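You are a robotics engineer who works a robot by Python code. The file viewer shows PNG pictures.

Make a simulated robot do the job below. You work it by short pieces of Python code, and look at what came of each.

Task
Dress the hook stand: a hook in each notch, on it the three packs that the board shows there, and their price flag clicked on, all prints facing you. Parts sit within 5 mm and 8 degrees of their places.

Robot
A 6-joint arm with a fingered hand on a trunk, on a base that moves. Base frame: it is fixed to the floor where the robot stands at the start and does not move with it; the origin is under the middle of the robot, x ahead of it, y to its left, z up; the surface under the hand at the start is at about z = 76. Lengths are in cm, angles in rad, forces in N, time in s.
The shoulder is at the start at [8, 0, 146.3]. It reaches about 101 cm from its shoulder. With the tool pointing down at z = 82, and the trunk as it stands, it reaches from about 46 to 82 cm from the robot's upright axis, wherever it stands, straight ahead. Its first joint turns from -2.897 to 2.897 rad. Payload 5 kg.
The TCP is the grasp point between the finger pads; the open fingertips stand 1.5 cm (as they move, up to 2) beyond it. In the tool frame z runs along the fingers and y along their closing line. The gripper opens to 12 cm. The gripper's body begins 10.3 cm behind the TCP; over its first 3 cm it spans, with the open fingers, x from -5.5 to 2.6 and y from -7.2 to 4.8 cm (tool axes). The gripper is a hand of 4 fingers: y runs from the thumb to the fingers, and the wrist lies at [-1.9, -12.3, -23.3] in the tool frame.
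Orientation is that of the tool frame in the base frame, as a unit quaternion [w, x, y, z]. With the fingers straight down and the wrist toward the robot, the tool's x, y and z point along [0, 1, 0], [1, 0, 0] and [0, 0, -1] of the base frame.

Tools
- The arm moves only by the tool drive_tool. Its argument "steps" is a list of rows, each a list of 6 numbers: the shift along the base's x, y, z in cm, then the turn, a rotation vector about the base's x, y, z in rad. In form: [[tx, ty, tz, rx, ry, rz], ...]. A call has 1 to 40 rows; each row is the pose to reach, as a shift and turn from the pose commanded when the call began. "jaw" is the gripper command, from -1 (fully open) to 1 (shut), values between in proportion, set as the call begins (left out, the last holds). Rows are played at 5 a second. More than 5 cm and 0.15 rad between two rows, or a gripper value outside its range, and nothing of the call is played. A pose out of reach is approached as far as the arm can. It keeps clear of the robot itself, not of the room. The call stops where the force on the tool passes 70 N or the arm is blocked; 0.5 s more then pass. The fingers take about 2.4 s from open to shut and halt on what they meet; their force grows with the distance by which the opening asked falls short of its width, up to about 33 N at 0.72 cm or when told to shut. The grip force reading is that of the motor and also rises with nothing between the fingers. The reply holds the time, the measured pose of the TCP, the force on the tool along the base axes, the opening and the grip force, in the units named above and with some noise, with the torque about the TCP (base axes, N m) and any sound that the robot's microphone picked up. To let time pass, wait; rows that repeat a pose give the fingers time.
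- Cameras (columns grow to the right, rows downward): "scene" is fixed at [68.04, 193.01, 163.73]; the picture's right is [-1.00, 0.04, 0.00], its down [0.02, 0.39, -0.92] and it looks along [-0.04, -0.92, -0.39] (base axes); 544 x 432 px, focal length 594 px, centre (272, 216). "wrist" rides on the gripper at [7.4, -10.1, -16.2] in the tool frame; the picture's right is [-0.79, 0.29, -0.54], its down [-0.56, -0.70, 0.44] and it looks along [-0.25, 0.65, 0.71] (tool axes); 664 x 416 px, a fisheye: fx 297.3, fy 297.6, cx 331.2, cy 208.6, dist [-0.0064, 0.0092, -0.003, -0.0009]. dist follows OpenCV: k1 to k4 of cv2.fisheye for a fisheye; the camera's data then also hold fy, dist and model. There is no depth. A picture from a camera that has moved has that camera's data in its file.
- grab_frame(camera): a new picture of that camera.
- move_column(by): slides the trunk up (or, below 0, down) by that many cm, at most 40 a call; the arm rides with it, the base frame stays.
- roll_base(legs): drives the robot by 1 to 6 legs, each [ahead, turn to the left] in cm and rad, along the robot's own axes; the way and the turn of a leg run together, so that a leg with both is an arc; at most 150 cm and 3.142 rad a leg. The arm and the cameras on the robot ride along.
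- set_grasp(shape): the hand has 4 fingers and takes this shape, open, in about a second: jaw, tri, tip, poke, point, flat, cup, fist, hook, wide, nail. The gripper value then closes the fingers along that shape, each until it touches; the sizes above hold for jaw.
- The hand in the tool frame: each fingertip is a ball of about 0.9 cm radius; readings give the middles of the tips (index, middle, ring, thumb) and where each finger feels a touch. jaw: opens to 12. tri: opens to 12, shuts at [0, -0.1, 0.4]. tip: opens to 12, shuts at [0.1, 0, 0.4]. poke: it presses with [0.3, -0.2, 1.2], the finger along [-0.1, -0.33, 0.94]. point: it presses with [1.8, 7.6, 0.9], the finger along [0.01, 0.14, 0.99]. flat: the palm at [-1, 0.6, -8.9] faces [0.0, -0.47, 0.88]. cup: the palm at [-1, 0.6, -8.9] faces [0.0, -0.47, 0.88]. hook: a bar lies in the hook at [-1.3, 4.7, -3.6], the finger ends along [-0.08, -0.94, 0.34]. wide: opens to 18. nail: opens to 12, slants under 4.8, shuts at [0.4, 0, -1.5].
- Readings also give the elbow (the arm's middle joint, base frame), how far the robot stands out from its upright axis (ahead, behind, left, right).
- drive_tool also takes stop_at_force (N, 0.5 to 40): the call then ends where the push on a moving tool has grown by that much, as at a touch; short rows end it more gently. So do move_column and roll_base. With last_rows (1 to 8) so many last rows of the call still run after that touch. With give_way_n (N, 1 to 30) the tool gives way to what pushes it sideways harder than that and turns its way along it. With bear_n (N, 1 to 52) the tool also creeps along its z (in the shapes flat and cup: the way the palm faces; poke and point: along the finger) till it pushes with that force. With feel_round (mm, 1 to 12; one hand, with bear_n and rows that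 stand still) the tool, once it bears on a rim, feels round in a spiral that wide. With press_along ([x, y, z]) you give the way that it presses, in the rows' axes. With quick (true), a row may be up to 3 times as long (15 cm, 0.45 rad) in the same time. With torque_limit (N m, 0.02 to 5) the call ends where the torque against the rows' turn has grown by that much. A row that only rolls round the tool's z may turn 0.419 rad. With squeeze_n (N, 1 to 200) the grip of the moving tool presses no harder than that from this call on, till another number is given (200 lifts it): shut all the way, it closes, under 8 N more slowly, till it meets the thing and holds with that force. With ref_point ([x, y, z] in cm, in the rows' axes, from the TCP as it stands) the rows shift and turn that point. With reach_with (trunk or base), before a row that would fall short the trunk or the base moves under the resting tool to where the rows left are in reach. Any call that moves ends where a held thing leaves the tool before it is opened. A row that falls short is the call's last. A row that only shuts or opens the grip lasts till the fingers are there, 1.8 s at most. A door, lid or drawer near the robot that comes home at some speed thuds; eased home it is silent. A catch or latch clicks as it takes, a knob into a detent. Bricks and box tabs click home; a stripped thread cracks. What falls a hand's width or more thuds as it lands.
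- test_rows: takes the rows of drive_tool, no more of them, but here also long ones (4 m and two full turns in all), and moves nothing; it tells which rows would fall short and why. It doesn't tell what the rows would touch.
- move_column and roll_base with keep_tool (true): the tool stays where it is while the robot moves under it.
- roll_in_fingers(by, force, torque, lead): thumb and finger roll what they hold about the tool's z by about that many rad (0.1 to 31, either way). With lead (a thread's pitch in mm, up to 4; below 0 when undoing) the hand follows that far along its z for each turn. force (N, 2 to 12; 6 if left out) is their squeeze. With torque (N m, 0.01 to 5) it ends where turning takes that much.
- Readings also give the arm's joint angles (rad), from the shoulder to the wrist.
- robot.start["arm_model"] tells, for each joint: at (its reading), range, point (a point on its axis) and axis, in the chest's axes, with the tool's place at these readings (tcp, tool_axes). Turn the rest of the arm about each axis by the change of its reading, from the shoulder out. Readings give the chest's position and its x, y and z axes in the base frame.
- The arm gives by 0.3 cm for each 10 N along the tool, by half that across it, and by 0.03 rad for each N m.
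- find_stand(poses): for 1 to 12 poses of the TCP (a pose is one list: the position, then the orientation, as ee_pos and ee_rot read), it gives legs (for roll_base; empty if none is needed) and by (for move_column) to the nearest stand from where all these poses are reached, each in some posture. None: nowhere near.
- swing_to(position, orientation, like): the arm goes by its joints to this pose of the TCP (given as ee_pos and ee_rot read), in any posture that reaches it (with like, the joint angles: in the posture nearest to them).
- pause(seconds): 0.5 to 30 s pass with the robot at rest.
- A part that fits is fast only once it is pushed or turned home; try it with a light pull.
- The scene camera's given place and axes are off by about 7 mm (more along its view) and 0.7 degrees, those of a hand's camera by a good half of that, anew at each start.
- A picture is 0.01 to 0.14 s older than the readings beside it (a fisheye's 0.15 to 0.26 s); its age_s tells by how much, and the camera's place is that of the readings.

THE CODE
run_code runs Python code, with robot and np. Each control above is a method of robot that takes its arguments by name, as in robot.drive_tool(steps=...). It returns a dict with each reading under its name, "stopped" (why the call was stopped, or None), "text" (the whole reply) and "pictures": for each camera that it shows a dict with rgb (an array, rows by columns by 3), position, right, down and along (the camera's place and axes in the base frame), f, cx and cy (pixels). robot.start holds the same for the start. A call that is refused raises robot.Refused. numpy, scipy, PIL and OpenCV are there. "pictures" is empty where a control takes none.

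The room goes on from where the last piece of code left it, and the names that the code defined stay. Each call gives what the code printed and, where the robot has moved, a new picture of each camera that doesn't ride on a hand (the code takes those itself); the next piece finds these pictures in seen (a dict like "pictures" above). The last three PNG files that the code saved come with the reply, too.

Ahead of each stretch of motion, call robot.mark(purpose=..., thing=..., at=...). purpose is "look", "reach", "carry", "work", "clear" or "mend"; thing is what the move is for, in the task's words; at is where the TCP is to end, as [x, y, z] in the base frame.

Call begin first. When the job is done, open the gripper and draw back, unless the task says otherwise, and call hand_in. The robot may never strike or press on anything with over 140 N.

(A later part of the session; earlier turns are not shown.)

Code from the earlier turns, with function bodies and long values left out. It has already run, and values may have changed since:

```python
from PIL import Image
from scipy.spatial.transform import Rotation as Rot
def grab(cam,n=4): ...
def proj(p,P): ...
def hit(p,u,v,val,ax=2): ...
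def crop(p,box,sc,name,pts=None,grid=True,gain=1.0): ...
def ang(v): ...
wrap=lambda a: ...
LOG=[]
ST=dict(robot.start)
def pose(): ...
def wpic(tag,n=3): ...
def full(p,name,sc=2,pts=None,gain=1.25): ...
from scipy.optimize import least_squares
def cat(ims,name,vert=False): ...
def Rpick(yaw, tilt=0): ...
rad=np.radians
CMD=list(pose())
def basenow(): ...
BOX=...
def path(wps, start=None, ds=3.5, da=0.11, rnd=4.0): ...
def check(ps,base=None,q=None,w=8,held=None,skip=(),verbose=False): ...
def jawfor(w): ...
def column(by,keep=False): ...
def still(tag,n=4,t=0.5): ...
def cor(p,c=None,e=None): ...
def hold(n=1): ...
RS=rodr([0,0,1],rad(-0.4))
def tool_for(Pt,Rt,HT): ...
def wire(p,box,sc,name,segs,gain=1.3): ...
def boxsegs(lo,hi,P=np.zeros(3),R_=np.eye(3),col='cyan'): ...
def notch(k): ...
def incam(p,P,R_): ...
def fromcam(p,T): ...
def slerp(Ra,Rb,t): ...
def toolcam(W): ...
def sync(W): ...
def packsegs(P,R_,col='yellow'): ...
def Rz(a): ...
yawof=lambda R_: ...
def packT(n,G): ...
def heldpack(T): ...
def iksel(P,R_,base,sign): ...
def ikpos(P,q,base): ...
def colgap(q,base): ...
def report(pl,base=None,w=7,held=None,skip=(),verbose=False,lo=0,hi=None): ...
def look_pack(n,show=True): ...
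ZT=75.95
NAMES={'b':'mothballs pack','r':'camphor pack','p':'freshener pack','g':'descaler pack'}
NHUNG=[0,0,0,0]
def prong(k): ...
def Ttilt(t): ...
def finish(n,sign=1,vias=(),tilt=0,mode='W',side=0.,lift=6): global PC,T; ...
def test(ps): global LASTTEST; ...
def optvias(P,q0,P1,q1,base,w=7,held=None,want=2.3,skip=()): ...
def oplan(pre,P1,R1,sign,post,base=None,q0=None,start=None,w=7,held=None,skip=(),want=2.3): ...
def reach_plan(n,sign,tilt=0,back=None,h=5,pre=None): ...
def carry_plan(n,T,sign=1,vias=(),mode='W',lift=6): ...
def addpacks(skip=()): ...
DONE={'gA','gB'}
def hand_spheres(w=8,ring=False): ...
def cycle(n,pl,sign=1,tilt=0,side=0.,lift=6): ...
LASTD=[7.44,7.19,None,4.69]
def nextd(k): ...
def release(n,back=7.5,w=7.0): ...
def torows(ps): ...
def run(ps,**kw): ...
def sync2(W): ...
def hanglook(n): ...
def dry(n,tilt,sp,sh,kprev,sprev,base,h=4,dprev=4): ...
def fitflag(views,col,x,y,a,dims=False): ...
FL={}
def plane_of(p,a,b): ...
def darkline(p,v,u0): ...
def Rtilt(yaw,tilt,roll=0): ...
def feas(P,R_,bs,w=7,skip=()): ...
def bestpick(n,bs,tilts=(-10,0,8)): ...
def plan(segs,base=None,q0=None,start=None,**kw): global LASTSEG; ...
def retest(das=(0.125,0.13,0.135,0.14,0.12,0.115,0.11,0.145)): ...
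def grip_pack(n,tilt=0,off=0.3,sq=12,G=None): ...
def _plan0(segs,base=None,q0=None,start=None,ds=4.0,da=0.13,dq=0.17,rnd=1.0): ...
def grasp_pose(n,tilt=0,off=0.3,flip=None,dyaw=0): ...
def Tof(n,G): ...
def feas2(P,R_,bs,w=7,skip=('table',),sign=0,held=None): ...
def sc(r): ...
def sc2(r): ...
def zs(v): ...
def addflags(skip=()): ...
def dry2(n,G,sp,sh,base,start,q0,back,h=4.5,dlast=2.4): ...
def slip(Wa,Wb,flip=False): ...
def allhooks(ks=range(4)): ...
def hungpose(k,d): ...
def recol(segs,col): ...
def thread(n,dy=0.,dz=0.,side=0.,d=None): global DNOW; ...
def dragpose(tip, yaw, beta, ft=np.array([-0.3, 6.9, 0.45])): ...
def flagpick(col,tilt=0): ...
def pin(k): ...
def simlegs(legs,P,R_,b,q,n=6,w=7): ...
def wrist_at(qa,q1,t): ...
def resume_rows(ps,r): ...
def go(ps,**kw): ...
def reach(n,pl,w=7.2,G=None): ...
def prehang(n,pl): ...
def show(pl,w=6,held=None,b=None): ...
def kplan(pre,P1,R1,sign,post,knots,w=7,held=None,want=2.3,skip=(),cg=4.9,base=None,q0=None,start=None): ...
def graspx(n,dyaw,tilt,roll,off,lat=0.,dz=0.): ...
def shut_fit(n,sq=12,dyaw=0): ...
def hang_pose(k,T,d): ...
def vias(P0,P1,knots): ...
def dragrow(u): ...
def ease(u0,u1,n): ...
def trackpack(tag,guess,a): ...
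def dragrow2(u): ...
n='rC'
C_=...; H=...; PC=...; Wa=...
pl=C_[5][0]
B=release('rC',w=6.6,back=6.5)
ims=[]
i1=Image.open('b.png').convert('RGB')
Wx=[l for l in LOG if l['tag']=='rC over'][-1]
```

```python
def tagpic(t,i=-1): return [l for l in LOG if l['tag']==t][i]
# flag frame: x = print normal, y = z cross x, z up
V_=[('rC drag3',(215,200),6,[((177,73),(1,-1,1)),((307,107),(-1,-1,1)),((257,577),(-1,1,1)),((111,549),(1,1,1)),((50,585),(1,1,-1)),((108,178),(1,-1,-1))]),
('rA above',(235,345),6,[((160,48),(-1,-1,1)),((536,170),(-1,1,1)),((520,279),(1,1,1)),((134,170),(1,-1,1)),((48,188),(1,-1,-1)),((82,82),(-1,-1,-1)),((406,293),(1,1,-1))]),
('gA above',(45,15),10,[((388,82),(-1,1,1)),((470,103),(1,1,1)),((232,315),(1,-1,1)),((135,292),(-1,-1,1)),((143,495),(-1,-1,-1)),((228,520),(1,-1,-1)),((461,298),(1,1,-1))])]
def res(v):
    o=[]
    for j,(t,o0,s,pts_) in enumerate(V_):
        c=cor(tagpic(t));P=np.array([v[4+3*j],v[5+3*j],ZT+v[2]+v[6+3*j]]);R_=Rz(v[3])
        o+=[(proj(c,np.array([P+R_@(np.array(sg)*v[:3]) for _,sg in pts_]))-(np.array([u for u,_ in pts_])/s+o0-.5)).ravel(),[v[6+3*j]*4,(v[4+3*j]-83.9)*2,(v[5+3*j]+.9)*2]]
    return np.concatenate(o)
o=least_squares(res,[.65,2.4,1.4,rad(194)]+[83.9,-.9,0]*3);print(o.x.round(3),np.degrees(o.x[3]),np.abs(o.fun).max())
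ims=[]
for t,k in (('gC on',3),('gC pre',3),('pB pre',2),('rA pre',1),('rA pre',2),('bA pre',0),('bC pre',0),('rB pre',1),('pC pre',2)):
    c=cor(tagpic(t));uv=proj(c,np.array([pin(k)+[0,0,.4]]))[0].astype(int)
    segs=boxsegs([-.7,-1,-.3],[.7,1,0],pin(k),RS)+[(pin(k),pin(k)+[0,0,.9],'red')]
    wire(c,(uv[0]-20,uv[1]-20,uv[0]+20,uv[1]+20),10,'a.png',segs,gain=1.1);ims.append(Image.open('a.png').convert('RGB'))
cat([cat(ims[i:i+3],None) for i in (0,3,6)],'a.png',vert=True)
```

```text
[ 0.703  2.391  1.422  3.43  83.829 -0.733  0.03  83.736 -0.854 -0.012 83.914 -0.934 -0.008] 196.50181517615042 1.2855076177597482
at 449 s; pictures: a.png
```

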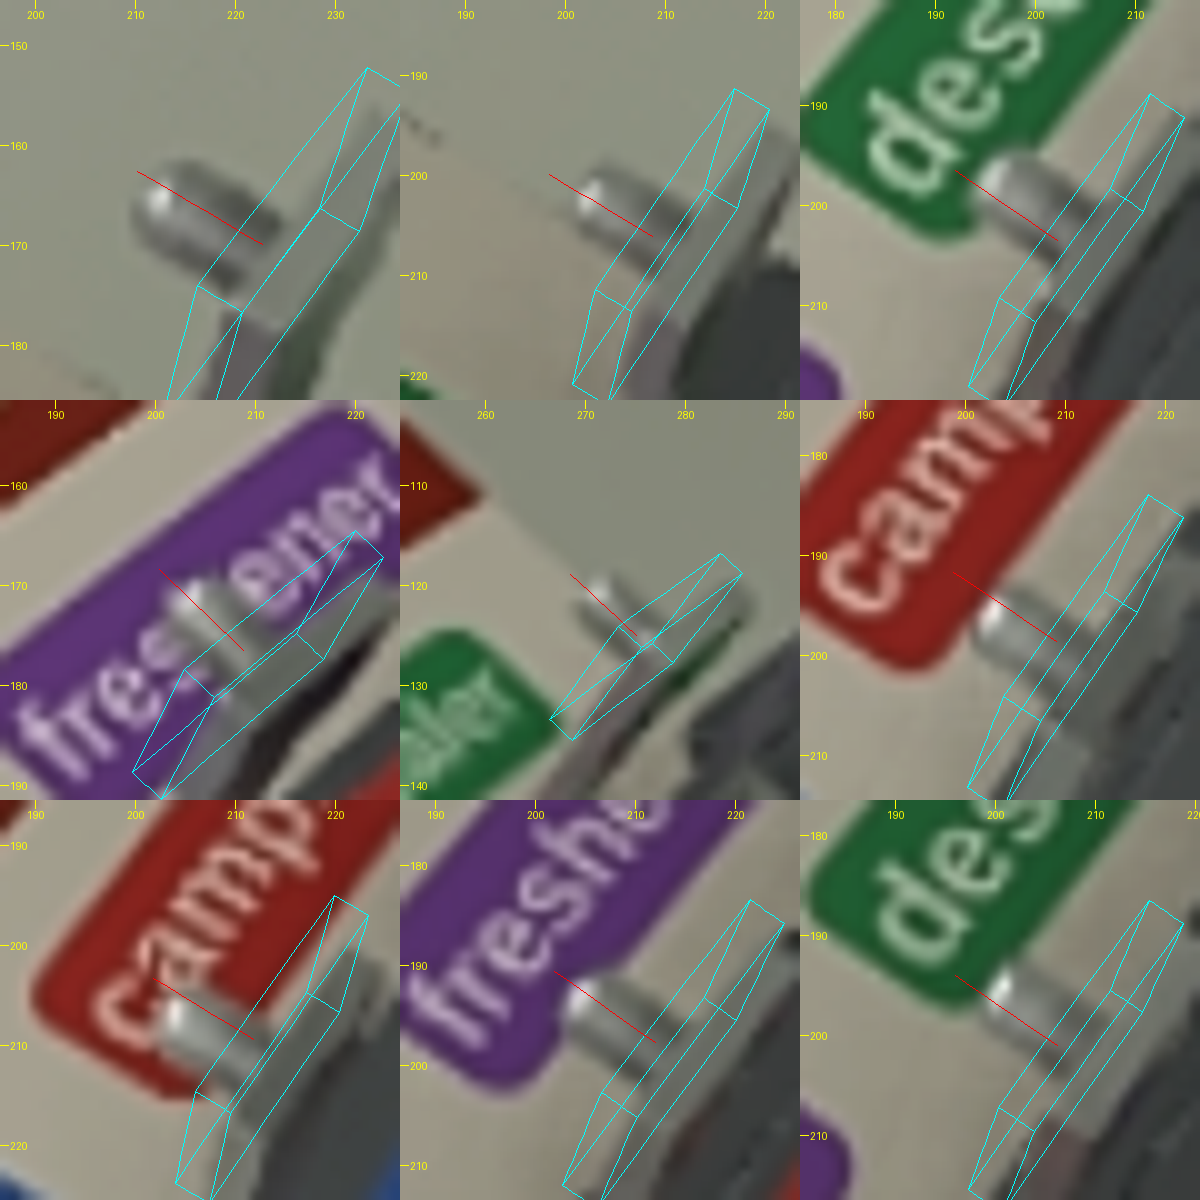

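```python
FD=np.array([.7,2.4,1.42]);FL['p']=(83.83,-.85,196);FL['b']=(FL['b'][0],FL['b'][1],231.6);addflags(['p'])
def pin(k): return notch(k)+RS@np.array([-9.7,0,.15])
FN={'p':'purple price flag','b':'blue price flag','g':'green price flag','r':'red price flag'}
def flaggrasp(col,hz=1.85):
    x,y,a=FL[col];R_=Rpick(rad(a-90),0);return np.array([x,y,ZT+hz+.45])+R_@[0,.08,0],R_
def flagsegs(P,R_,col='yellow'): return boxsegs(-FD,FD,P,R_,col)
def look_flag(col,tag='above'):
    W=still('f'+col+' '+tag,5);sync(W);P,R_,_,data=fitflag([W],col,*FL[col]);x,y,a=FL[col];FL[col]=(P[0],P[1],a+np.degrees(wrap(rad(yawof(R_)-a))))
    u0,v0,u1,v1=data[0][3];wire(cor(W),(u0-10,v0-10,u1+10,v1+10),7,'a.png',flagsegs(P,R_),gain=1.4);return W
G=flaggrasp('p');pre=G[0]+[0,0,4.2];print(G[1].round(2))
pl=kplan([('L',B,CMD[1])],pre,G[1],-1,[],[(.25,(62.5,33,90.5)),(.5,(61.5,24,87.5)),(.7,(63.5,12,85)),(.85,(71,2,84))],6.6,cg=4.2);show(pl,6.6);ok=report(pl,w=6.6,lo=2);test(pl[0])
```

```text
[[-0.28  0.96  0.  ]
 [ 0.96  0.28  0.  ]
 [ 0.    0.   -1.  ]]
0 [70.4 37.5 92.6] [-1.27 -0.11  1.93  0.02 -0.28 -1.54] 9.8 (0.1, 'packs2', 'tip')
1 [68.  37.6 92.5] [-1.32 -0.16  1.97 -0.15 -0.28 -1.38] 9.4 (1.7, 'packs2', 'tip')
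2 [66.  37.4 92.5] [-1.36 -0.19  2.01 -0.28 -0.3  -1.23] 9.1 (3.4, 'rack', 'cam')
3 [64.6 36.7 92.1] [-1.38 -0.23  2.06 -0.32 -0.36 -1.13] 9.0 (4.7, 'packs2', 'tip')
4 [63.8 35.3 91.4] [-1.37 -0.25  2.11 -0.28 -0.44 -1.07] 8.7 (5.2, 'packs2', 'tip')
5 [63.2 33.6 90.5] [-1.34 -0.27  2.16 -0.23 -0.53 -1.01] 8.4 (5.4, 'packs2', 'tip')
6 [62.9 31.5 89.6] [-1.3  -0.28  2.2  -0.18 -0.61 -0.96] 7.9 (5.4, 'packs2', 'tip')
7 [62.6 29.1 88.7] [-1.25 -0.3   2.23 -0.13 -0.69 -0.9 ] 7.4 (5.4, 'packs2', 'tip')
8 [62.5 26.4 87.8] [-1.18 -0.31  2.26 -0.08 -0.77 -0.86] 6.7 (5.1, 'packs3', 'tip')
9 [62.4 23.5 86.9] [-1.1  -0.32  2.29 -0.04 -0.84 -0.81] 5.9 (4.7, 'packs3', 'tip')
10 [62.6 20.3 86.1] [-1.02 -0.32  2.3  -0.   -0.9  -0.77] 5.1 (4.4, 'packs3', 'tip')
11 [62.9 17.  85.4] [-0.92 -0.32  2.31  0.03 -0.96 -0.73] 4.5 (3.4, 'packs4', 'tip')
12 [63.5 13.7 84.8] [-0.82 -0.3   2.31  0.07 -1.02 -0.69] 4.3 (2.7, 'packs4', 'fing')
13 [64.5 10.2 84.3] [-0.71 -0.27  2.29  0.1  -1.07 -0.66] 4.7 (2.1, 'packs4', 'fing')
14 [66.1  6.9 84. ] [-0.61 -0.21  2.25  0.13 -1.12 -0.62] 6.0 (2.1, 'packs4', 'fing')
15 [68.5  3.8 83.7] [-0.53 -0.13  2.19  0.16 -1.18 -0.59] 8.6 (4.8, 'packs4', 'fing')
16 [71.7  1.6 83.4] [-0.47 -0.03  2.09  0.19 -1.23 -0.55] 12.4 (5.5, 'table', 'tip')
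17 [75.4  0.2 83. ] [-0.43  0.1   1.96  0.23 -1.28 -0.52] 17.0 (5.3, 'table', 'tip')
18 [79.1 -0.5 82.7] [-0.42  0.22  1.81  0.26 -1.33 -0.49] 21.7 (5.2, 'table', 'tip')
19 [82.5 -0.8 82.5] [-0.41  0.35  1.64  0.28 -1.37 -0.46] 26.1 (5.2, 'table', 'tip')
20 [83.9 -0.8 82.4] [-0.41  0.41  1.56  0.29 -1.39 -0.45] 28.1 (5.1, 'table', 'tip')
21 rows len 58 rot 2.0; margin (0.26, 'j', 3, 'row', 12) clear (2.1, 'packs4', 'fing', 13) col 4.3 q [-0.41  0.41  1.56  0.29 -1.39 -0.45]
test: ok
at 449 s; pictures: scene
```

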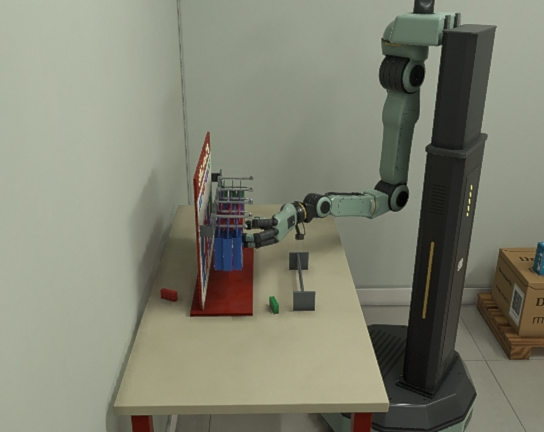

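```python
robot.mark(purpose='reach',thing=FN['p'],at=G[0].tolist());go(pl[0]);W=look_flag('p');print(FL['p'])
```

```text
ee_pos=[83.91, -0.86, 82.41] force=[0.2, 1.2, 0.7] torque=[0.01, -0.05, 0.01] grip_width=6.58 gripper_force=0.0  {"joints allow a turn about the tool's z of": [2.618, -1.571]}
  err [ 0.   -0.03 -0.04] [ 0.005 -0.004  0.   ]
fp above pos [83.92, -0.84, 82.36] F [0.6, 0.6, -0.6] T [-0.01, -0.01, 0.0] w 6.58
sync [ 0.09 -0.04 -0.01] [ 0.005 -0.009 -0.001]
p [83.96 -0.82 77.37] 196.5 [0.7  2.4  1.42]
(np.float64(83.95541102631434), np.float64(-0.8241049627668278), np.float64(196.47670225648685))
at 454 s; pictures: scene, a.png
```

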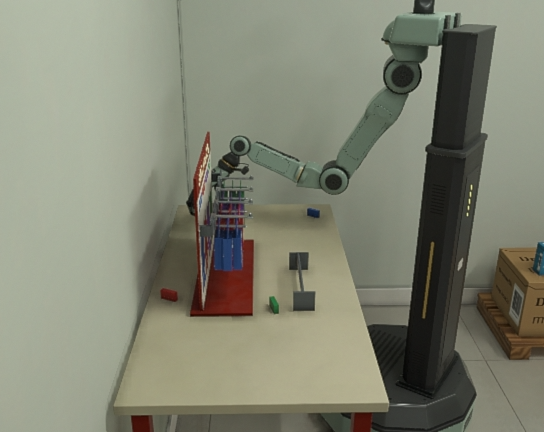

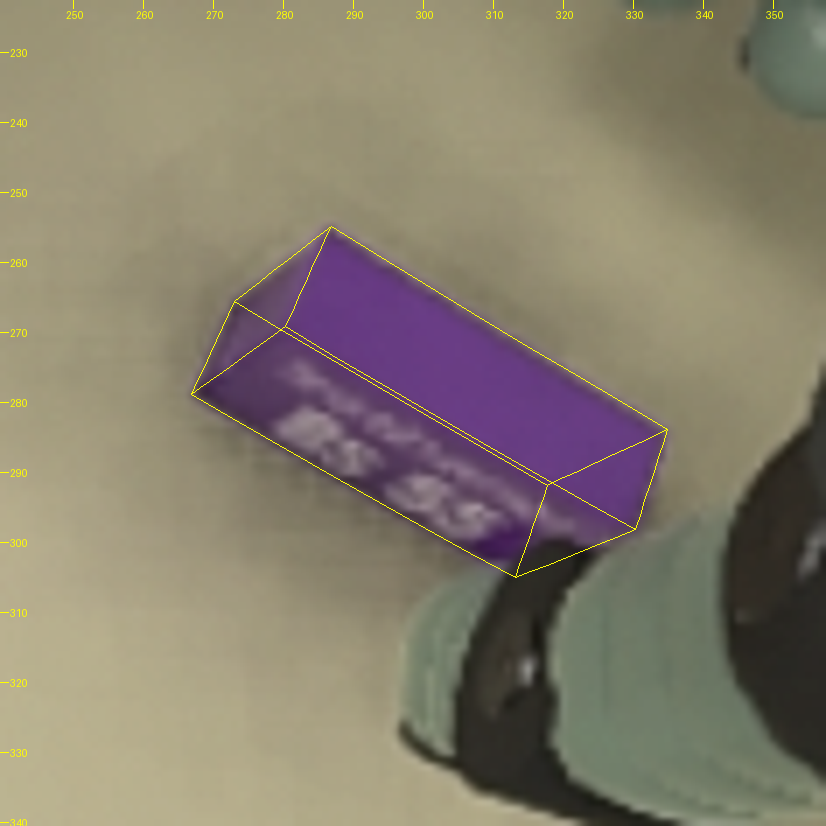

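```python
def grip_flag(col,sq=18,G=None):
    global TF,FC,WF
    G=G or flaggrasp(col);r=run(path([G],ds=1.4),jaw=jawfor(3.2),stop_at_force=3.5)
    if r['stopped']: return False
    r=run(hold(1),jaw=1,squeeze_n=sq)
    W=still('f'+col+' shut',6);sync(W);c=cor(W);P,R_,_,data=fitflag([W],col,*FL[col]);print(ST['fingertips'],ST.get('touch'))
    TF=(CMD[1].T@(P-CMD[0]),CMD[1].T@R_);FC=incam(c,P,R_);WF=W;print('flag in tool',TF[0].round(2),TF[1].round(3).tolist())
    u0,v0,u1,v1=data[0][3];wire(c,(u0-10,v0-10,u1+10,v1+10),7,'a.png',flagsegs(P,R_),gain=1.4);return True
grip_flag('p')
```

```text
ee_pos=[83.97, -0.84, 78.23] force=[0.9, 0.1, 0.3] torque=[-0.01, 0.01, 0.02] grip_width=3.04 gripper_force=0.1  {"joints allow a turn about the tool's z of": [2.443, -1.396]}
  err [-0.06 -0.04 -0.02] [-0.002  0.007  0.002]
ee_pos=[83.97, -0.85, 78.24] force=[-0.4, -0.4, 0.2] torque=[-0.01, -0.05, -0.01] grip_width=0.97 gripper_force=18.1  {'mean force': [0.0, 0.08, 0.21], 'touch': [[1.09, 0.72, 0.51], [-1.14, 0.8, 0.37], None, [0.01, -0.72, 0.29]], "joints allow a turn about the tool's z of": [2.443, -1.396]}
  err [-0.06 -0.05 -0.01] [-0.002  0.007  0.002]
fp shut pos [83.96, -0.85, 78.24] F [0.8, 0.6, -0.7] T [0.01, -0.01, 0.02] w 0.94
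sync [-0.04 -0.02  0.02] [-0.004  0.006  0.002]
p [84.85 -0.22 77.37] 230.3 [0.7  2.4  1.42]
[[1.18, 1.33, 0.49], [-1.1, 1.4, 0.39], [-3.4, -0.74, -7.38], [0.0, -1.38, 0.28]] [[1.13, 0.69, 0.5], [-1.24, 0.84, 0.42], None, [0.02, -0.64, 0.3]]
flag in tool [0.33 1.   0.89] [[-0.556, -0.831, -0.002], [-0.831, 0.556, -0.006], [0.007, -0.002, -1.0]]
at 458 s; pictures: scene, a.png
```

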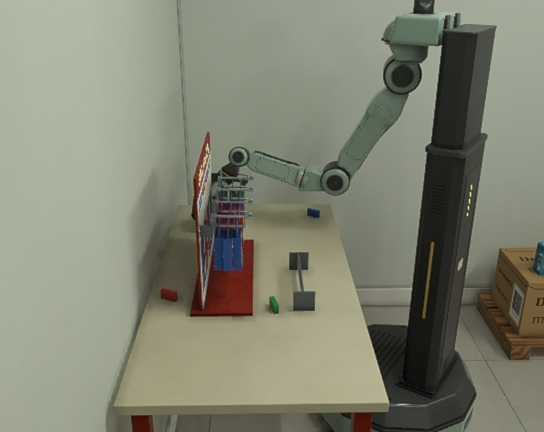

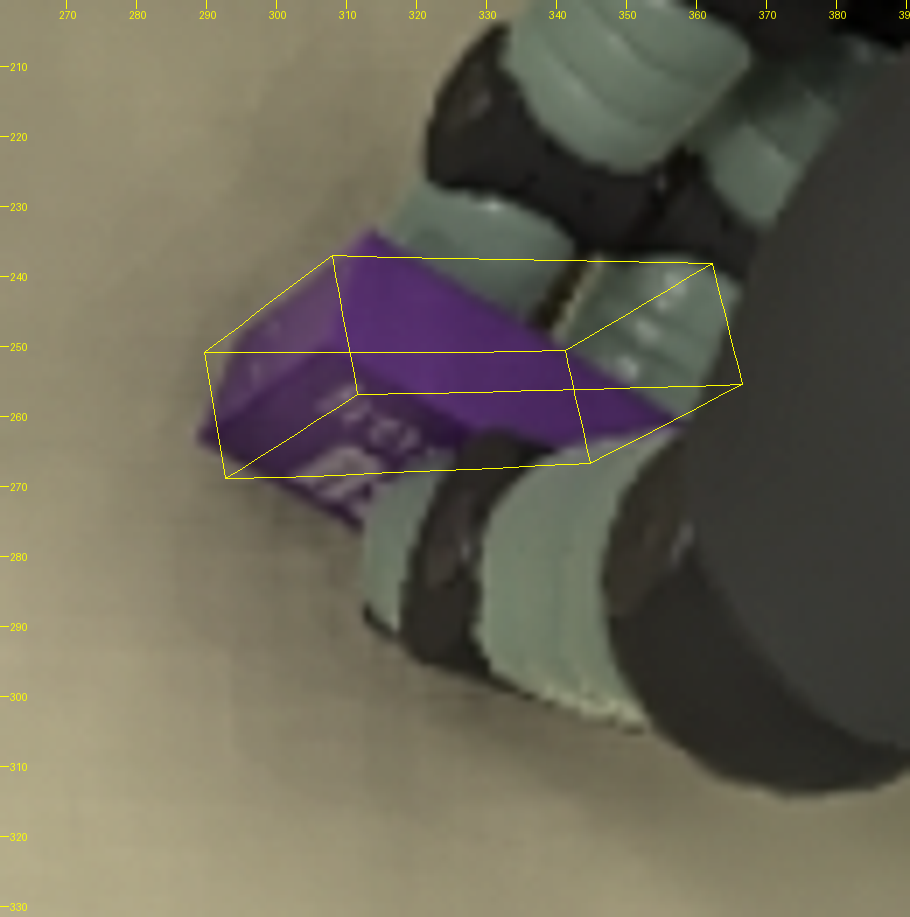

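```python
from scipy.ndimage import map_coordinates,gaussian_filter
def edgefit(c,edges,P,R_,dof=(0,1,5),prior=(.3,.3,.3,.05,.05,.05),rng=(4,2.5,1.5),sig=.7,thr=1.0):
    # edges: (a,b) in the thing's frame; finds the colour edge along each normal and fits the pose
    img=np.sqrt(c['rgb'].astype(float)+4)*16;img=np.stack([gaussian_filter(img[...,i],sig) for i in range(3)],-1)
    A=np.vstack([np.linspace(a,b,max(3,int(np.linalg.norm(np.subtract(b,a))/.12))) for a,b in edges]);Tn=np.vstack([np.tile(np.subtract(b,a)/np.linalg.norm(np.subtract(b,a)),(max(3,int(np.linalg.norm(np.subtract(b,a))/.12)),1)) for a,b in edges])
    dof=list(dof);pr=np.array(prior)[dof];x=np.zeros(len(dof))
    def get(x): v=np.zeros(6);v[dof]=x;return P+v[:3],Rot.from_rotvec(v[3:]).as_matrix()@R_
    for rg in rng:
        p_,r_=get(x);uv=proj(c,p_+A@r_.T);t=proj(c,p_+(A+.02*Tn)@r_.T)-uv;t/=np.linalg.norm(t,axis=1)[:,None];nn=np.c_[-t[:,1],t[:,0]]
        s=np.arange(-rg-.5,rg+.51,.1);pr_=0
        for e in (-1,0,1):
            X=uv[:,None]+nn[:,None]*s[None,:,None]+e*t[:,None];pr_=pr_+np.stack([map_coordinates(img[...,i],[X[...,1],X[...,0]],order=3 if False else 1) for i in range(3)],-1)/3
        g=np.linalg.norm(pr_[:,10:]-pr_[:,:-10],axis=2);s=s[5:-5];g=gaussian_filter(g,(0,3));j=g.argmax(1);gm=g.max(1);ok=(j>1)&(j<len(s)-2)&(gm>thr);tg=uv+nn*s[j][:,None];wt=ok*np.minimum(1,gm/6)**.5
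        def res(x): p_,r_=get(x);return np.r_[((proj(c,p_+A@r_.T)-tg)*nn).sum(1)*wt,x/pr]
        o=least_squares(res,x,loss='soft_l1',f_scale=.4,x_scale=pr);x=o.x
    print('  edgefit n',ok.sum(),'/',len(ok),'rms %.2f'%np.sqrt((o.fun[:len(ok)][ok]**2).mean()),'dx',x.round(3));return get(x)
a_,b_,h_=FD;e=.2
HELD_EDGES=[((a_,-b_+e,-h_),(a_,-.9,-h_)),((-a_+e,-b_,-h_),(a_-e,-b_,-h_)),((-a_,-b_,-h_+e),(-a_,-b_,h_-e)),((-a_,-b_+e,h_),(-a_,1.0,h_)),((-a_+e,-b_,h_),(a_-e,-b_,h_)),((a_,-b_,-h_+e),(a_,-b_,h_-e)),((a_,-b_+e,h_),(a_,-.9,h_))]
def fit_held(W,col,P,R_,dof=(0,1,5),**kw):
    c=cor(W);P,R_=edgefit(c,HELD_EDGES,P,R_,dof,**kw);uv=proj(c,np.array([P]))[0].astype(int);wire(c,(uv[0]-50,uv[1]-45,uv[0]+50,uv[1]+45),8,'a.png',flagsegs(P,R_),gain=1.4)
    Pt,Rt=toolcam(W);print('  flag',P.round(2),'in tool',(Rt.T@(P-Pt)).round(2),np.degrees(Rot.from_matrix(Rt.T@R_@np.array([[0,-1,0],[-1,0,0],[0,0,-1.]])).as_rotvec()).round(1));return P,R_
FL['p']=(83.955,-.824,196.48);W=WF
for dof in ((0,1,2,3,4,5),(0,1,5)): P,R_=fit_held(W,'p',np.array([83.955,-.824,ZT+FD[2]]),Rz(rad(196.48)),dof)
TF=(CMD[1].T@(P-CMD[0]),CMD[1].T@R_);FC=incam(cor(W),P,R_)
```

```text
edgefit n 101 / 102 rms 0.31 dx [ 0.067  0.068  0.117 -0.018  0.018  0.031]
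  flag [84.02 -0.76 77.49] in tool [0.05 0.05 0.78] [ 0.9 -0.6 -1.7]
  edgefit n 98 / 102 rms 0.34 dx [0.174 0.062 0.039]
  flag [84.13 -0.76 77.37] in tool [0.02 0.16 0.9 ] [-0.4  0.1 -2.1]
at 458 s; pictures: a.png
```

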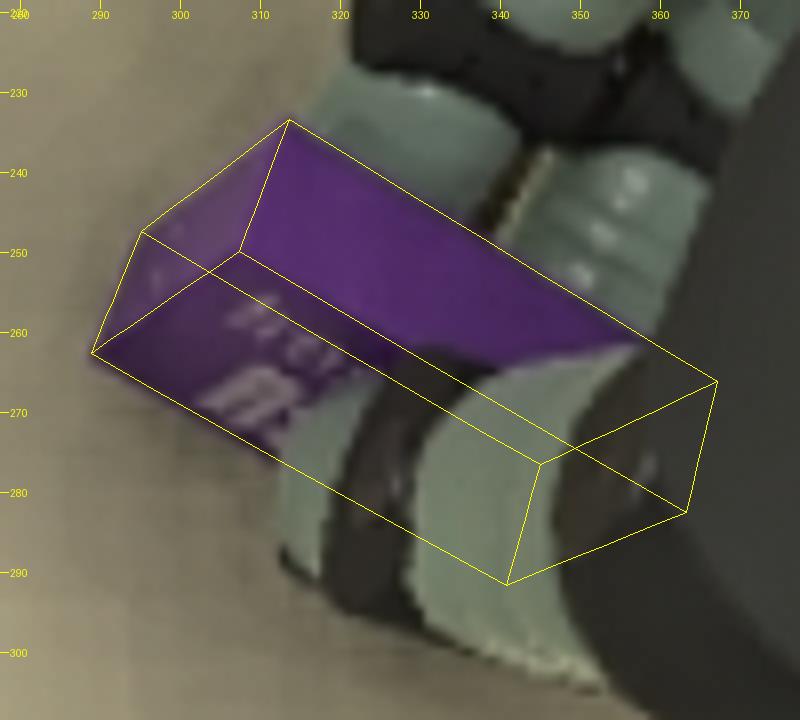

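```python
RF=RS@Rz(np.pi);PINS={k:pin(k) for k in range(4)}
def flag_pose(k,h,d=(0,0)):
    # tool pose with the flag's underside h above the seat
    return tool_for(PINS[k]+np.array([d[0],d[1],h+FD[2]]),RF,TF)
def heldflag(): return TF[0]+np.array([[0,y,z] for y in(-1.8,-.6,.6,1.8) for z in(-.75,.75)])@TF[1].T,np.array([.85]*8)
k=2;F1=flag_pose(k,2.6);robot.mark(purpose='carry',thing=FN['p'],at=flag_pose(k,0)[0].tolist())
b=basenow();bz=(*b[:3],b[3]+14);P0,R0=CMD[0]+[0,0,14],CMD[1]
ps=path([((71,3,104),slerp(R0,F1[1],.5)),((67.5,13,108.3),F1[1]),(F1[0]+[-.3,-3,.6],F1[1]),F1],start=(P0,R0),ds=3.8);q=check(ps,base=bz,w=1.4,held=heldflag(),verbose=True);print(colgap(q,bz))
```

```text
0 [82.7 -0.4 93.5] [-0.42  0.36  0.    1.55  0.28 -1.33 -0.45] (7.3, 'board', 'fing')
1 [80.   0.3 95.9] [-0.43  0.3   0.    1.71  0.25 -1.42 -0.39] (6.3, 'board', 'fing')
2 [77.4  1.1 98.2] [-0.45  0.26  0.    1.85  0.22 -1.5  -0.32] (5.7, 'board', 'fing')
3 [ 74.7   1.9 100.6] [-0.46  0.22  0.    1.98  0.19 -1.59 -0.26] (5.8, 'board', 'fing')
4 [ 72.3   3.1 102.9] [-0.49  0.19  0.    2.1   0.15 -1.66 -0.19] (6.3, 'board', 'fing')
5 [ 70.5   5.1 104.7] [-0.56  0.17  0.    2.19  0.09 -1.73 -0.11] (6.6, 'rail', 'fing')
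6 [ 69.2   8.1 106.2] [-0.65  0.17  0.    2.25 -0.   -1.78 -0.  ] (5.6, 'tabs4', 'held')
7 [ 68.3  11.3 107.4] [-0.76  0.18  0.    2.29 -0.1  -1.83  0.1 ] (3.3, 'arm4', 'held')
8 [ 67.8  14.8 108. ] [-0.87  0.19  0.    2.29 -0.18 -1.86  0.18] (2.4, 'arm4', 'held')
9 [ 67.9  18.3 108. ] [-0.97  0.22  0.    2.26 -0.24 -1.86  0.25] (2.4, 'arm4', 'held')
10 [ 68.2  22.  107.8] [-1.05  0.24  0.    2.2  -0.29 -1.85  0.31] (2.7, 'arm4', 'held')
11 [ 68.5  25.6 107.4] [-1.13  0.28  0.    2.14 -0.34 -1.84  0.37] (1.8, 'arm3', 'held')
12 [ 68.7  27.4 107.1] [-1.17  0.29  0.    2.1  -0.35 -1.83  0.4 ] (1.5, 'arm3', 'held')
13 rows; margin (0.14, 'j', 5, 'row', 9) clear (1.5, 'arm3', 'held', 12) maxstep 0.16 q [-1.17  0.29  0.    2.1  -0.35 -1.83  0.4 ]
16.870763518039496
at 458 s; pictures: none, as the robot has not moved
```

```python
r=column(14);test(ps)
if LASTTEST:
    go(ps);W=still('fp over',6);sync2(W);c=cor(W);P,R_=fromcam(c,FC)
    P,R_=fit_held(W,'p',P,R_,(0,1,5));i1=Image.open('a.png').convert('RGB')
    def seatsegs(Pp): return boxsegs([-.7,-1,-.3],[.7,1,0],Pp,RS)+[(Pp,Pp+[0,0,.92],'red')]
    uv=proj(c,np.array([PINS[k]]))[0].astype(int);wire(c,(uv[0]-30,uv[1]-30,uv[0]+30,uv[1]+30),12,'a.png',seatsegs(PINS[k]),gain=1.2);cat([i1,Image.open('a.png').convert('RGB')],'a.png');full(W,'b.png')
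```

```text
ee_pos=[83.93, -0.82, 92.13] force=[-1.0, -0.1, 0.4] torque=[0.02, -0.03, 0.02] grip_width=0.93 gripper_force=17.8  {'touch': [[1.13, 0.67, 0.53], [-1.26, 0.84, 0.43], None, [0.0, -0.75, 0.34]]}
  chest [14.58, 9.11, 146.07]
test: ok
ee_pos=[68.56, 27.52, 107.02] force=[-0.5, -0.5, 0.1] torque=[0.02, 0.0, -0.01] grip_width=1.0 gripper_force=18.1  {'touch': [[1.14, 0.69, 0.39], [-1.22, 0.82, 0.39], None, [0.06, -0.67, 0.28]], "joints allow a turn about the tool's z of": [0.524, -1.571]}
  err [-0.13  0.16 -0.05] [ 0.001  0.001 -0.001]
fp over pos [68.58, 27.5, 107.02] F [0.3, 0.2, 0.8] T [0.0, 0.01, 0.01] w 1.0
sync2 [-0.06  0.07 -0.05]
  edgefit n 77 / 102 rms 0.47 dx [0.012 0.005 0.011]
  flag [ 68.82  27.41 106.1 ] in tool [0.02 0.17 0.9 ] [-0.4  0.1 -2.7]
at 464 s; pictures: scene, a.png, b.png
```

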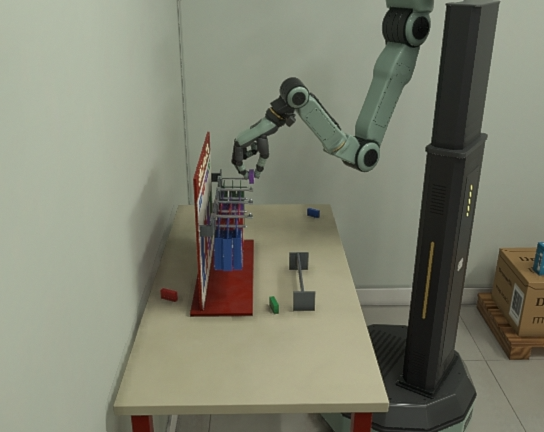

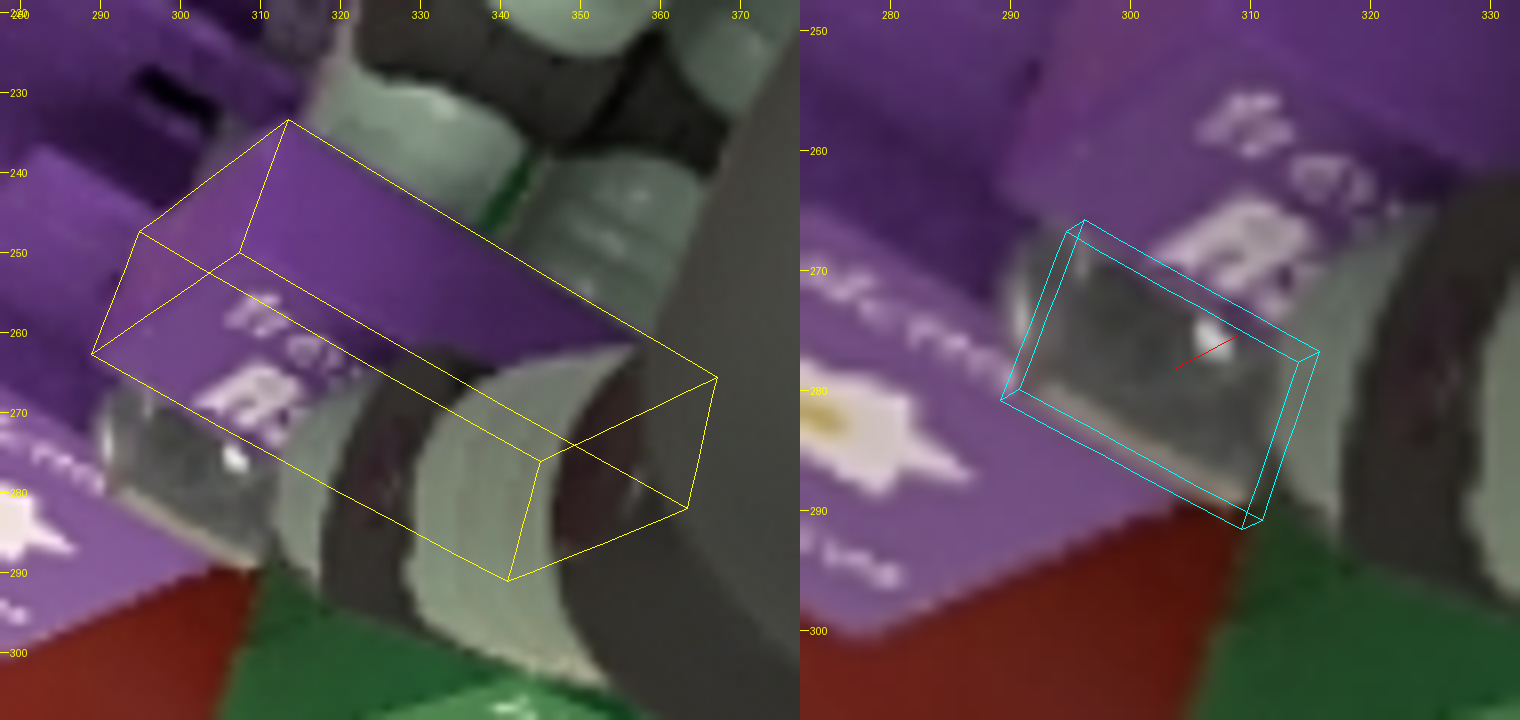

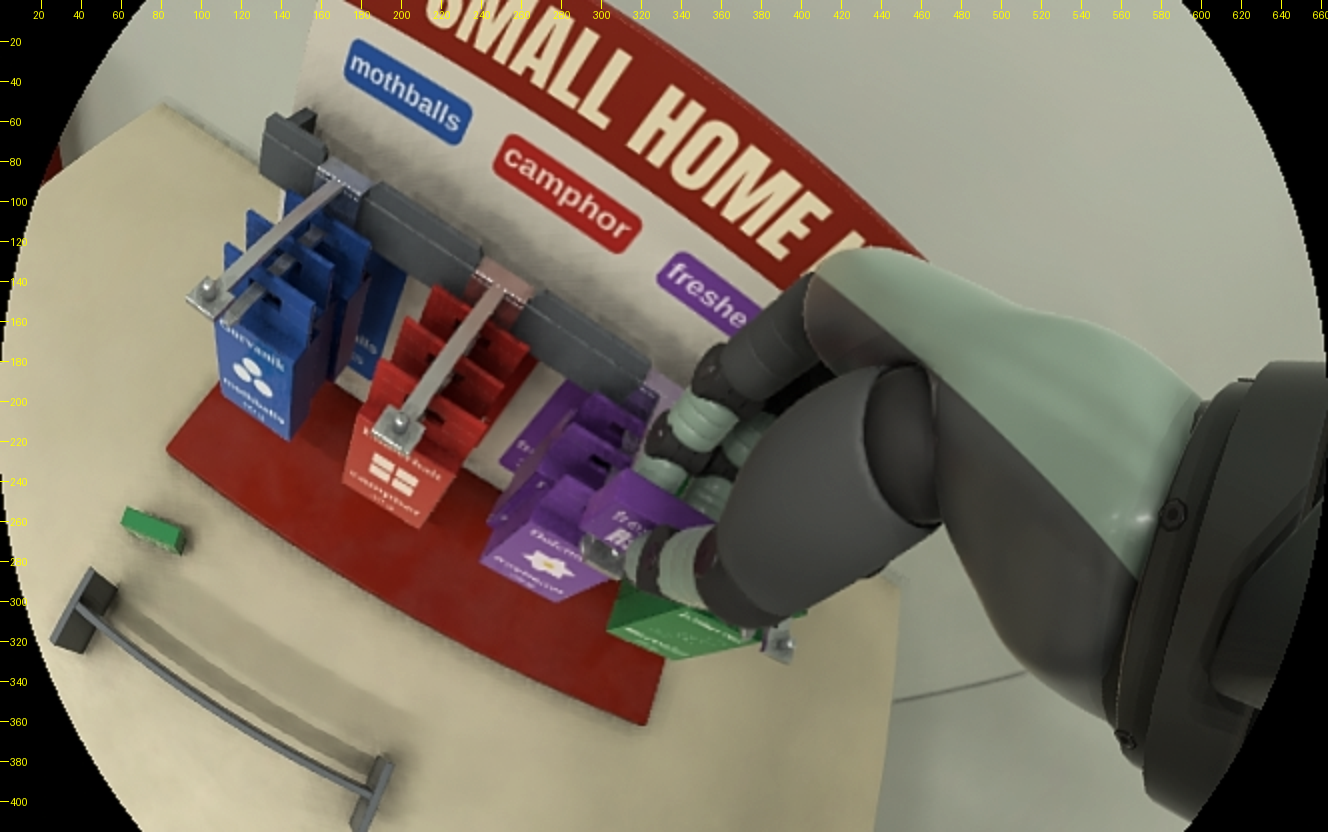

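```python
def ring(Pp,r,z,col='red'): 
    t=np.linspace(0,2*np.pi,13);X=Pp+np.c_[r*np.cos(t),r*np.sin(t),0*t+z];return [(X[i],X[i+1],col) for i in range(12)]
def seatsegs(Pp): return boxsegs([-.7,-1,-.3],[.7,1,0],Pp,RS)+ring(Pp,.32,0)+ring(Pp,.32,.65,'yellow')
def seatview(c,k,segs=True,h=18,sc=14,gain=1.15):
    uv=proj(c,np.array([PINS[k]]))[0].astype(int);wire(c,(uv[0]-h,uv[1]-h,uv[0]+h,uv[1]+h),sc,'a.png',seatsegs(PINS[k]) if segs else [],gain=gain);return Image.open('a.png').convert('RGB')
W=wpic('fp over2',14);c=cor(W)
cat([cat([seatview(c,j,s_,gain=1.15 if j<2 else 1.6) for j in (0,1,2)],None) for s_ in (True,False)],'a.png',vert=True)
```

```text
at 464 s; pictures: a.png
```

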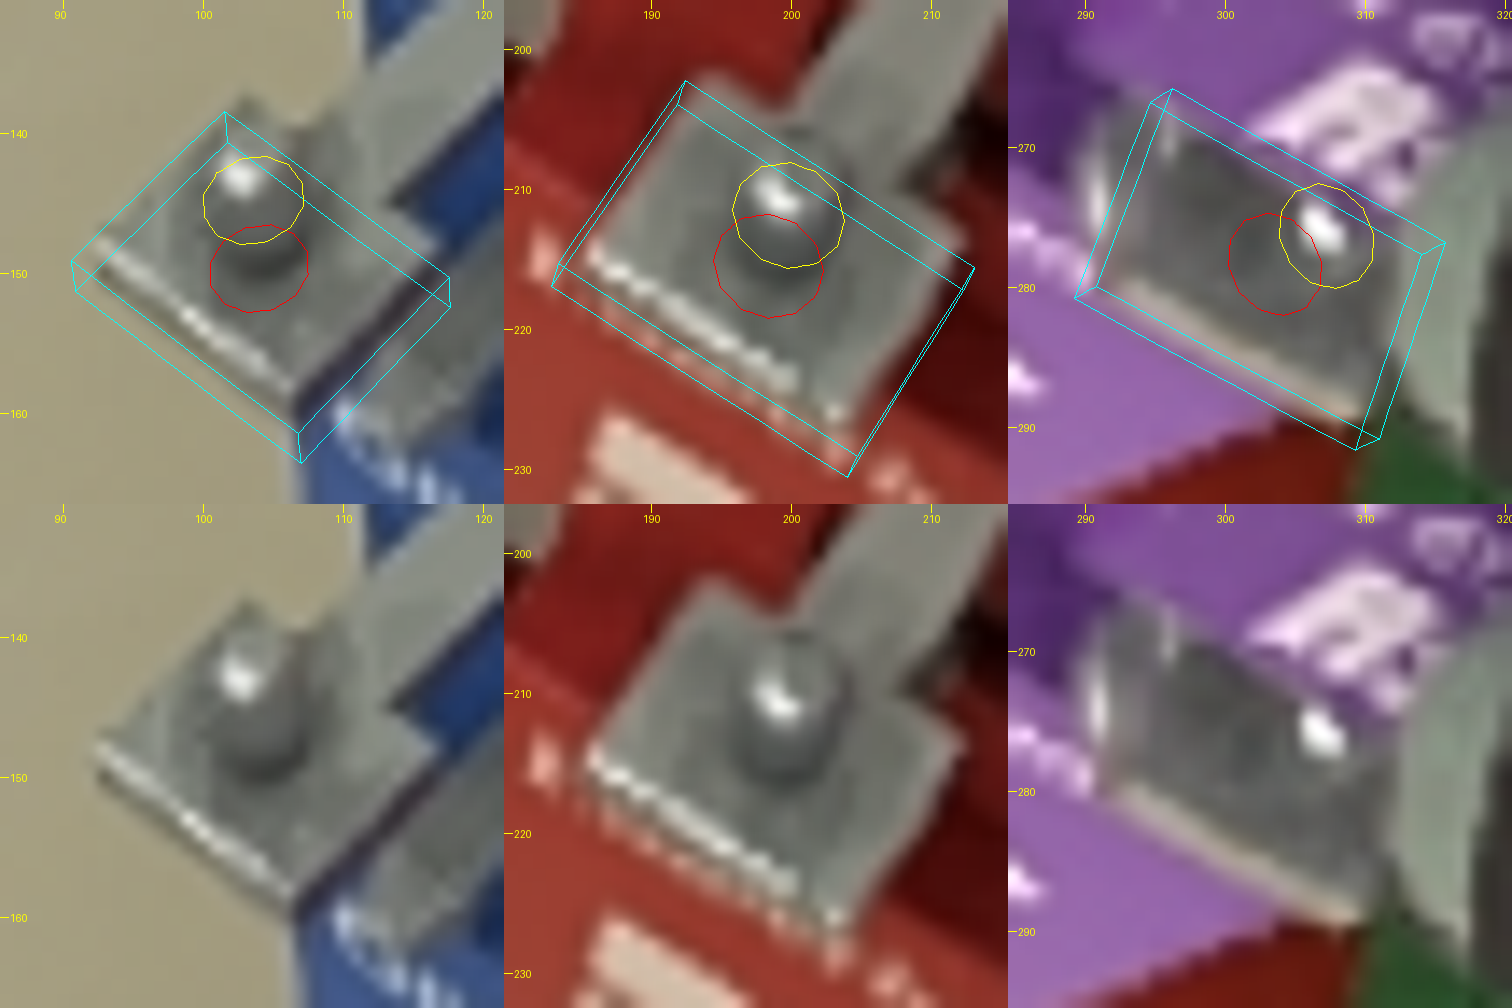

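```python
def seathit(c,k,pts_,h=18,sc=14):
    uv=proj(c,np.array([PINS[k]]))[0].astype(int);return np.array([hit(c,X/sc+uv[0]-h-.5,Y/sc+uv[1]-h-.5,PINS[k][2]) for X,Y in pts_])
for j,pts_ in ((0,[(94,238),(247,96),(439,242),(294,396)]),(1,[(82,253),(203,71),(462,239),(339,431)]),(2,[(114,274),(167,136),(370,408)])):
    X=seathit(c,j,pts_)-PINS[j];print(j,PINS[j].round(2),X[:,:2].round(2).tolist(),X.mean(0).round(2))
print(toolcam(W)[0],W['P'],CMD[0],fromcam(c,FC)[0])
S=cor(grab('scene',10));P,R_=fromcam(c,FC);wire(S,(235,160,270,200),22,'a.png',flagsegs(P,R_)+[s for j in range(4) for s in seatsegs(PINS[j])[:12]],gain=1.2)
```

```text
0 [ 68.98  47.37 102.15] [[-0.49, 1.0], [0.88, 0.96], [0.85, -0.78], [-0.53, -0.8]] [0.18 0.1  0.  ]
1 [ 68.92  37.37 102.15] [[-0.55, 0.91], [0.83, 0.92], [0.82, -0.87], [-0.62, -0.85]] [0.12 0.03 0.  ]
2 [ 68.85  27.37 102.15] [[-0.54, 0.88], [0.43, 0.87], [-0.53, -0.92]] [-0.21  0.28  0.  ]
[ 68.652  27.397 106.997] [ 68.58  27.5  107.02] [ 68.632  27.431 107.02 ] [ 68.804  27.406 106.1  ]
at 464 s; pictures: a.png
```

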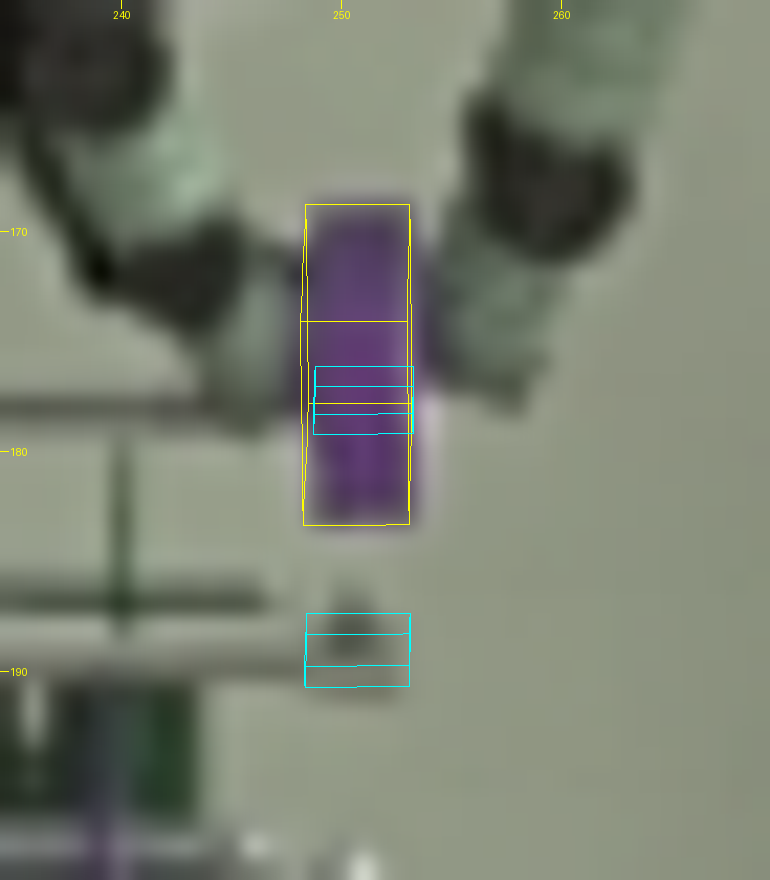

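```python
PINS[0]=PINS[0]+[.18,.08,0];PINS[1]=PINS[1]+[.13,.02,0];PINS[2]=PINS[2]+[.15,-.02,0];PINS[3]=PINS[3]+[.15,0,0]
def hnow(): 
    P,R_=pose();return (P+R_@TF[0])[2]-FD[2]-102.15
def lower_flag(k,col,shift,h0,stop=8):
    P0,R0=CMD;s=np.array([shift[0],shift[1],0.])
    ps=[(P0+s*min(1,(i+1)/1.5)+[0,0,h-h0],R0) for i,h in enumerate([h0-.6,1.35,1.05,.8,.55,.3,.1,-.1,-.25])]
    robot.mark(purpose='work',thing=FN[col],at=(P0+s-[0,0,h0]).tolist());r=run(ps,stop_at_force=stop);print(r['text'][:90].replace('\n',' '),r['stopped'],{k_:v for k_,v in r.items() if 'sound' in k_ or 'hear' in k_},'h %.2f'%hnow());return r
h0=fromcam(c,FC)[0][2]-FD[2]-102.15;r=lower_flag(2,'p',(.18,-.06),h0);print(r['text'])
W=still('fp down',6);print(ST['mean force'],'h %.2f'%hnow());c=cor(W);P,R_=fit_held(W,'p',*fromcam(c,FC),(0,1,5));i1=Image.open('a.png').convert('RGB')
S=cor(grab('scene',10));wire(S,(235,165,270,200),20,'a.png',[],gain=1.2);cat([i1,Image.open('a.png').convert('RGB')],'a.png')
```

```text
ee_pos=[68.96, 27.33, 104.44] force=[-0.6, 0.2, 1.7] torque=[0.02, -0.01, 0.01] grip_width=0.94 gripper_force=18.0  {'touch': [[1.07, 0.73, 0.51], [-1.21, 0.68, 0.46], None, [-0.04, -0.69, 0.29]], "joints allow a turn about the tool's z of": [0.698, -1.745], 'heard': 'snap'}
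  err [ 0.15 -0.04  0.2 ] [-0.001  0.001  0.002]
time: 465.6 ee_pos: [68.96, 27.33, 104.44] ee_rot: [-0.002, 0.723, 0.691, -0.002] force: [ None {'heard': 'snap'} h -0.03
time: 465.6
ee_pos: [68.96, 27.33, 104.44]
ee_rot: [-0.002, 0.723, 0.691, -0.002]
force: [-0.6, 0.2, 1.7]
torque: [0.02, -0.01, 0.01]
grip_width: 0.94
gripper_force: 18.0
shape: tri
fingertips: [[1.06, 1.26, 0.44], [-1.15, 1.4, 0.44], [-3.33, -0.42, -7.89], [0.0, -1.38, 0.28]]
touch: [[1.07, 0.73, 0.51], [-1.21, 0.68, 0.46], -, [-0.04, -0.69, 0.29]]
joint angles: [-1.161, 0.253, 0.0, 2.061, -0.344, -1.747, 0.429]
elbow: [33.14, 11.77, 107.52]
joints allow a turn about the tool's z of: [0.698, -1.745]
trunk travel left (down, up): [-74.0, 10.0]
robot x, y, heading: [14.17, 9.36, -0.619]
stands out: [40.3, 29.6, 51.2, 33.8]
chest position: [14.54, 9.11, 146.08]
chest axes: [[0.8155, -0.5788, 0.0001], [0.5788, 0.8155, 0.0], [-0.0001, 0.0, 1.0]]
heard: snap
fp down pos [68.92, 27.39, 104.36] F [-0.6, -0.7, 1.5] T [0.02, -0.05, 0.02] w 0.93
[-0.95, -0.19, 1.27] h -0.11
  edgefit n 77 / 102 rms 0.48 dx [-0.063  0.019  0.025]
  flag [ 69.04  27.38 103.44] in tool [0.03 0.09 0.9 ] [-0.4  0.1 -3.6]
at 466 s; pictures: scene, a.png
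```

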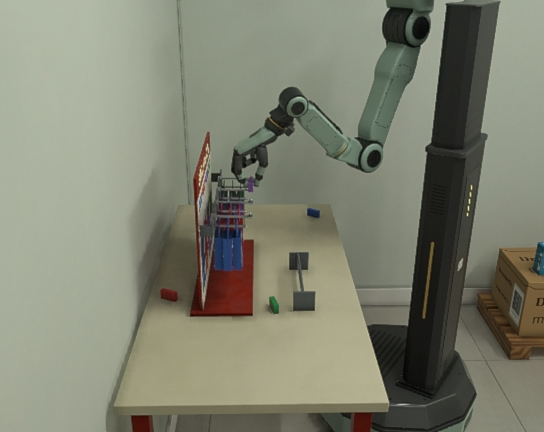

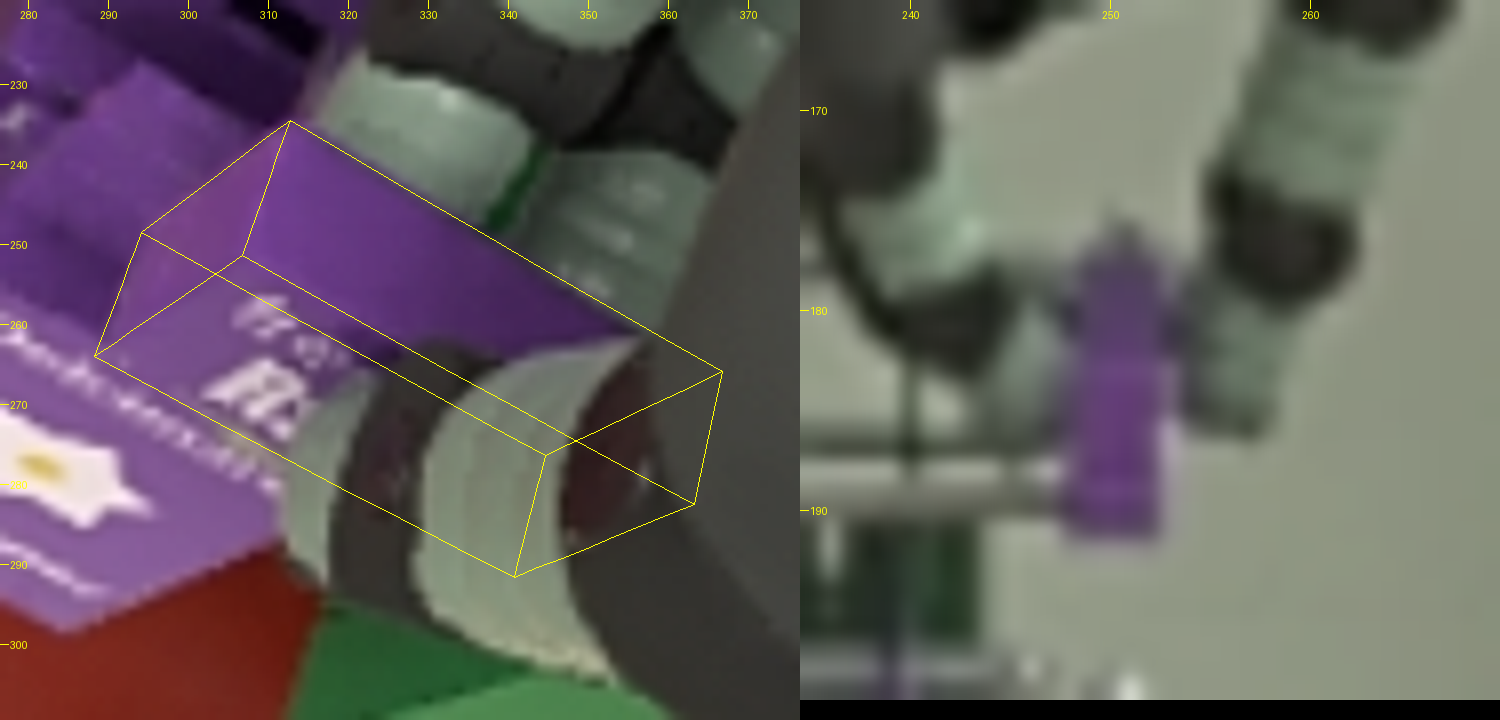

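```python
def pull_flag(col,up=.35):
    P0,R0=CMD;robot.mark(purpose='work',thing=FN[col],at=(P0+[0,0,up]).tolist())
    r=run([(P0+[0,0,up*.6],R0),(P0+[0,0,up],R0),(P0+[0,0,up],R0),(P0+[0,0,up],R0)],stop_at_force=4);print(r.get('mean force'),r.get('heard'),'h %.2f'%hnow());return P0,R0
Wd=W;Sd=S;PD0=pull_flag('p');W=wpic('fp pull',6);S=cor(grab('scene',10))
ims=[]
for s_ in (Sd,S): wire(s_,(212,170,262,205),14,'a.png',[],gain=1.2);ims.append(Image.open('a.png').convert('RGB'))
cat(ims,'a.png')
```

```text
ee_pos=[68.86, 27.34, 104.47] force=[1.8, 0.2, -1.1] torque=[0.04, -0.03, 0.05] grip_width=0.94 gripper_force=17.8  {'mean force': [2.26, 0.76, -1.6], 'touch': [[1.02, 0.7, 0.52], [-1.24, 0.71, 0.35], None, [0.07, -0.66, 0.3]], "joints allow a turn about the tool's z of": [0.698, -1.745]}
  err [ 0.05 -0.03 -0.12] [-0.001  0.001  0.002]
[2.26, 0.76, -1.6] None h 0.00
at 467 s; pictures: scene, a.png
```

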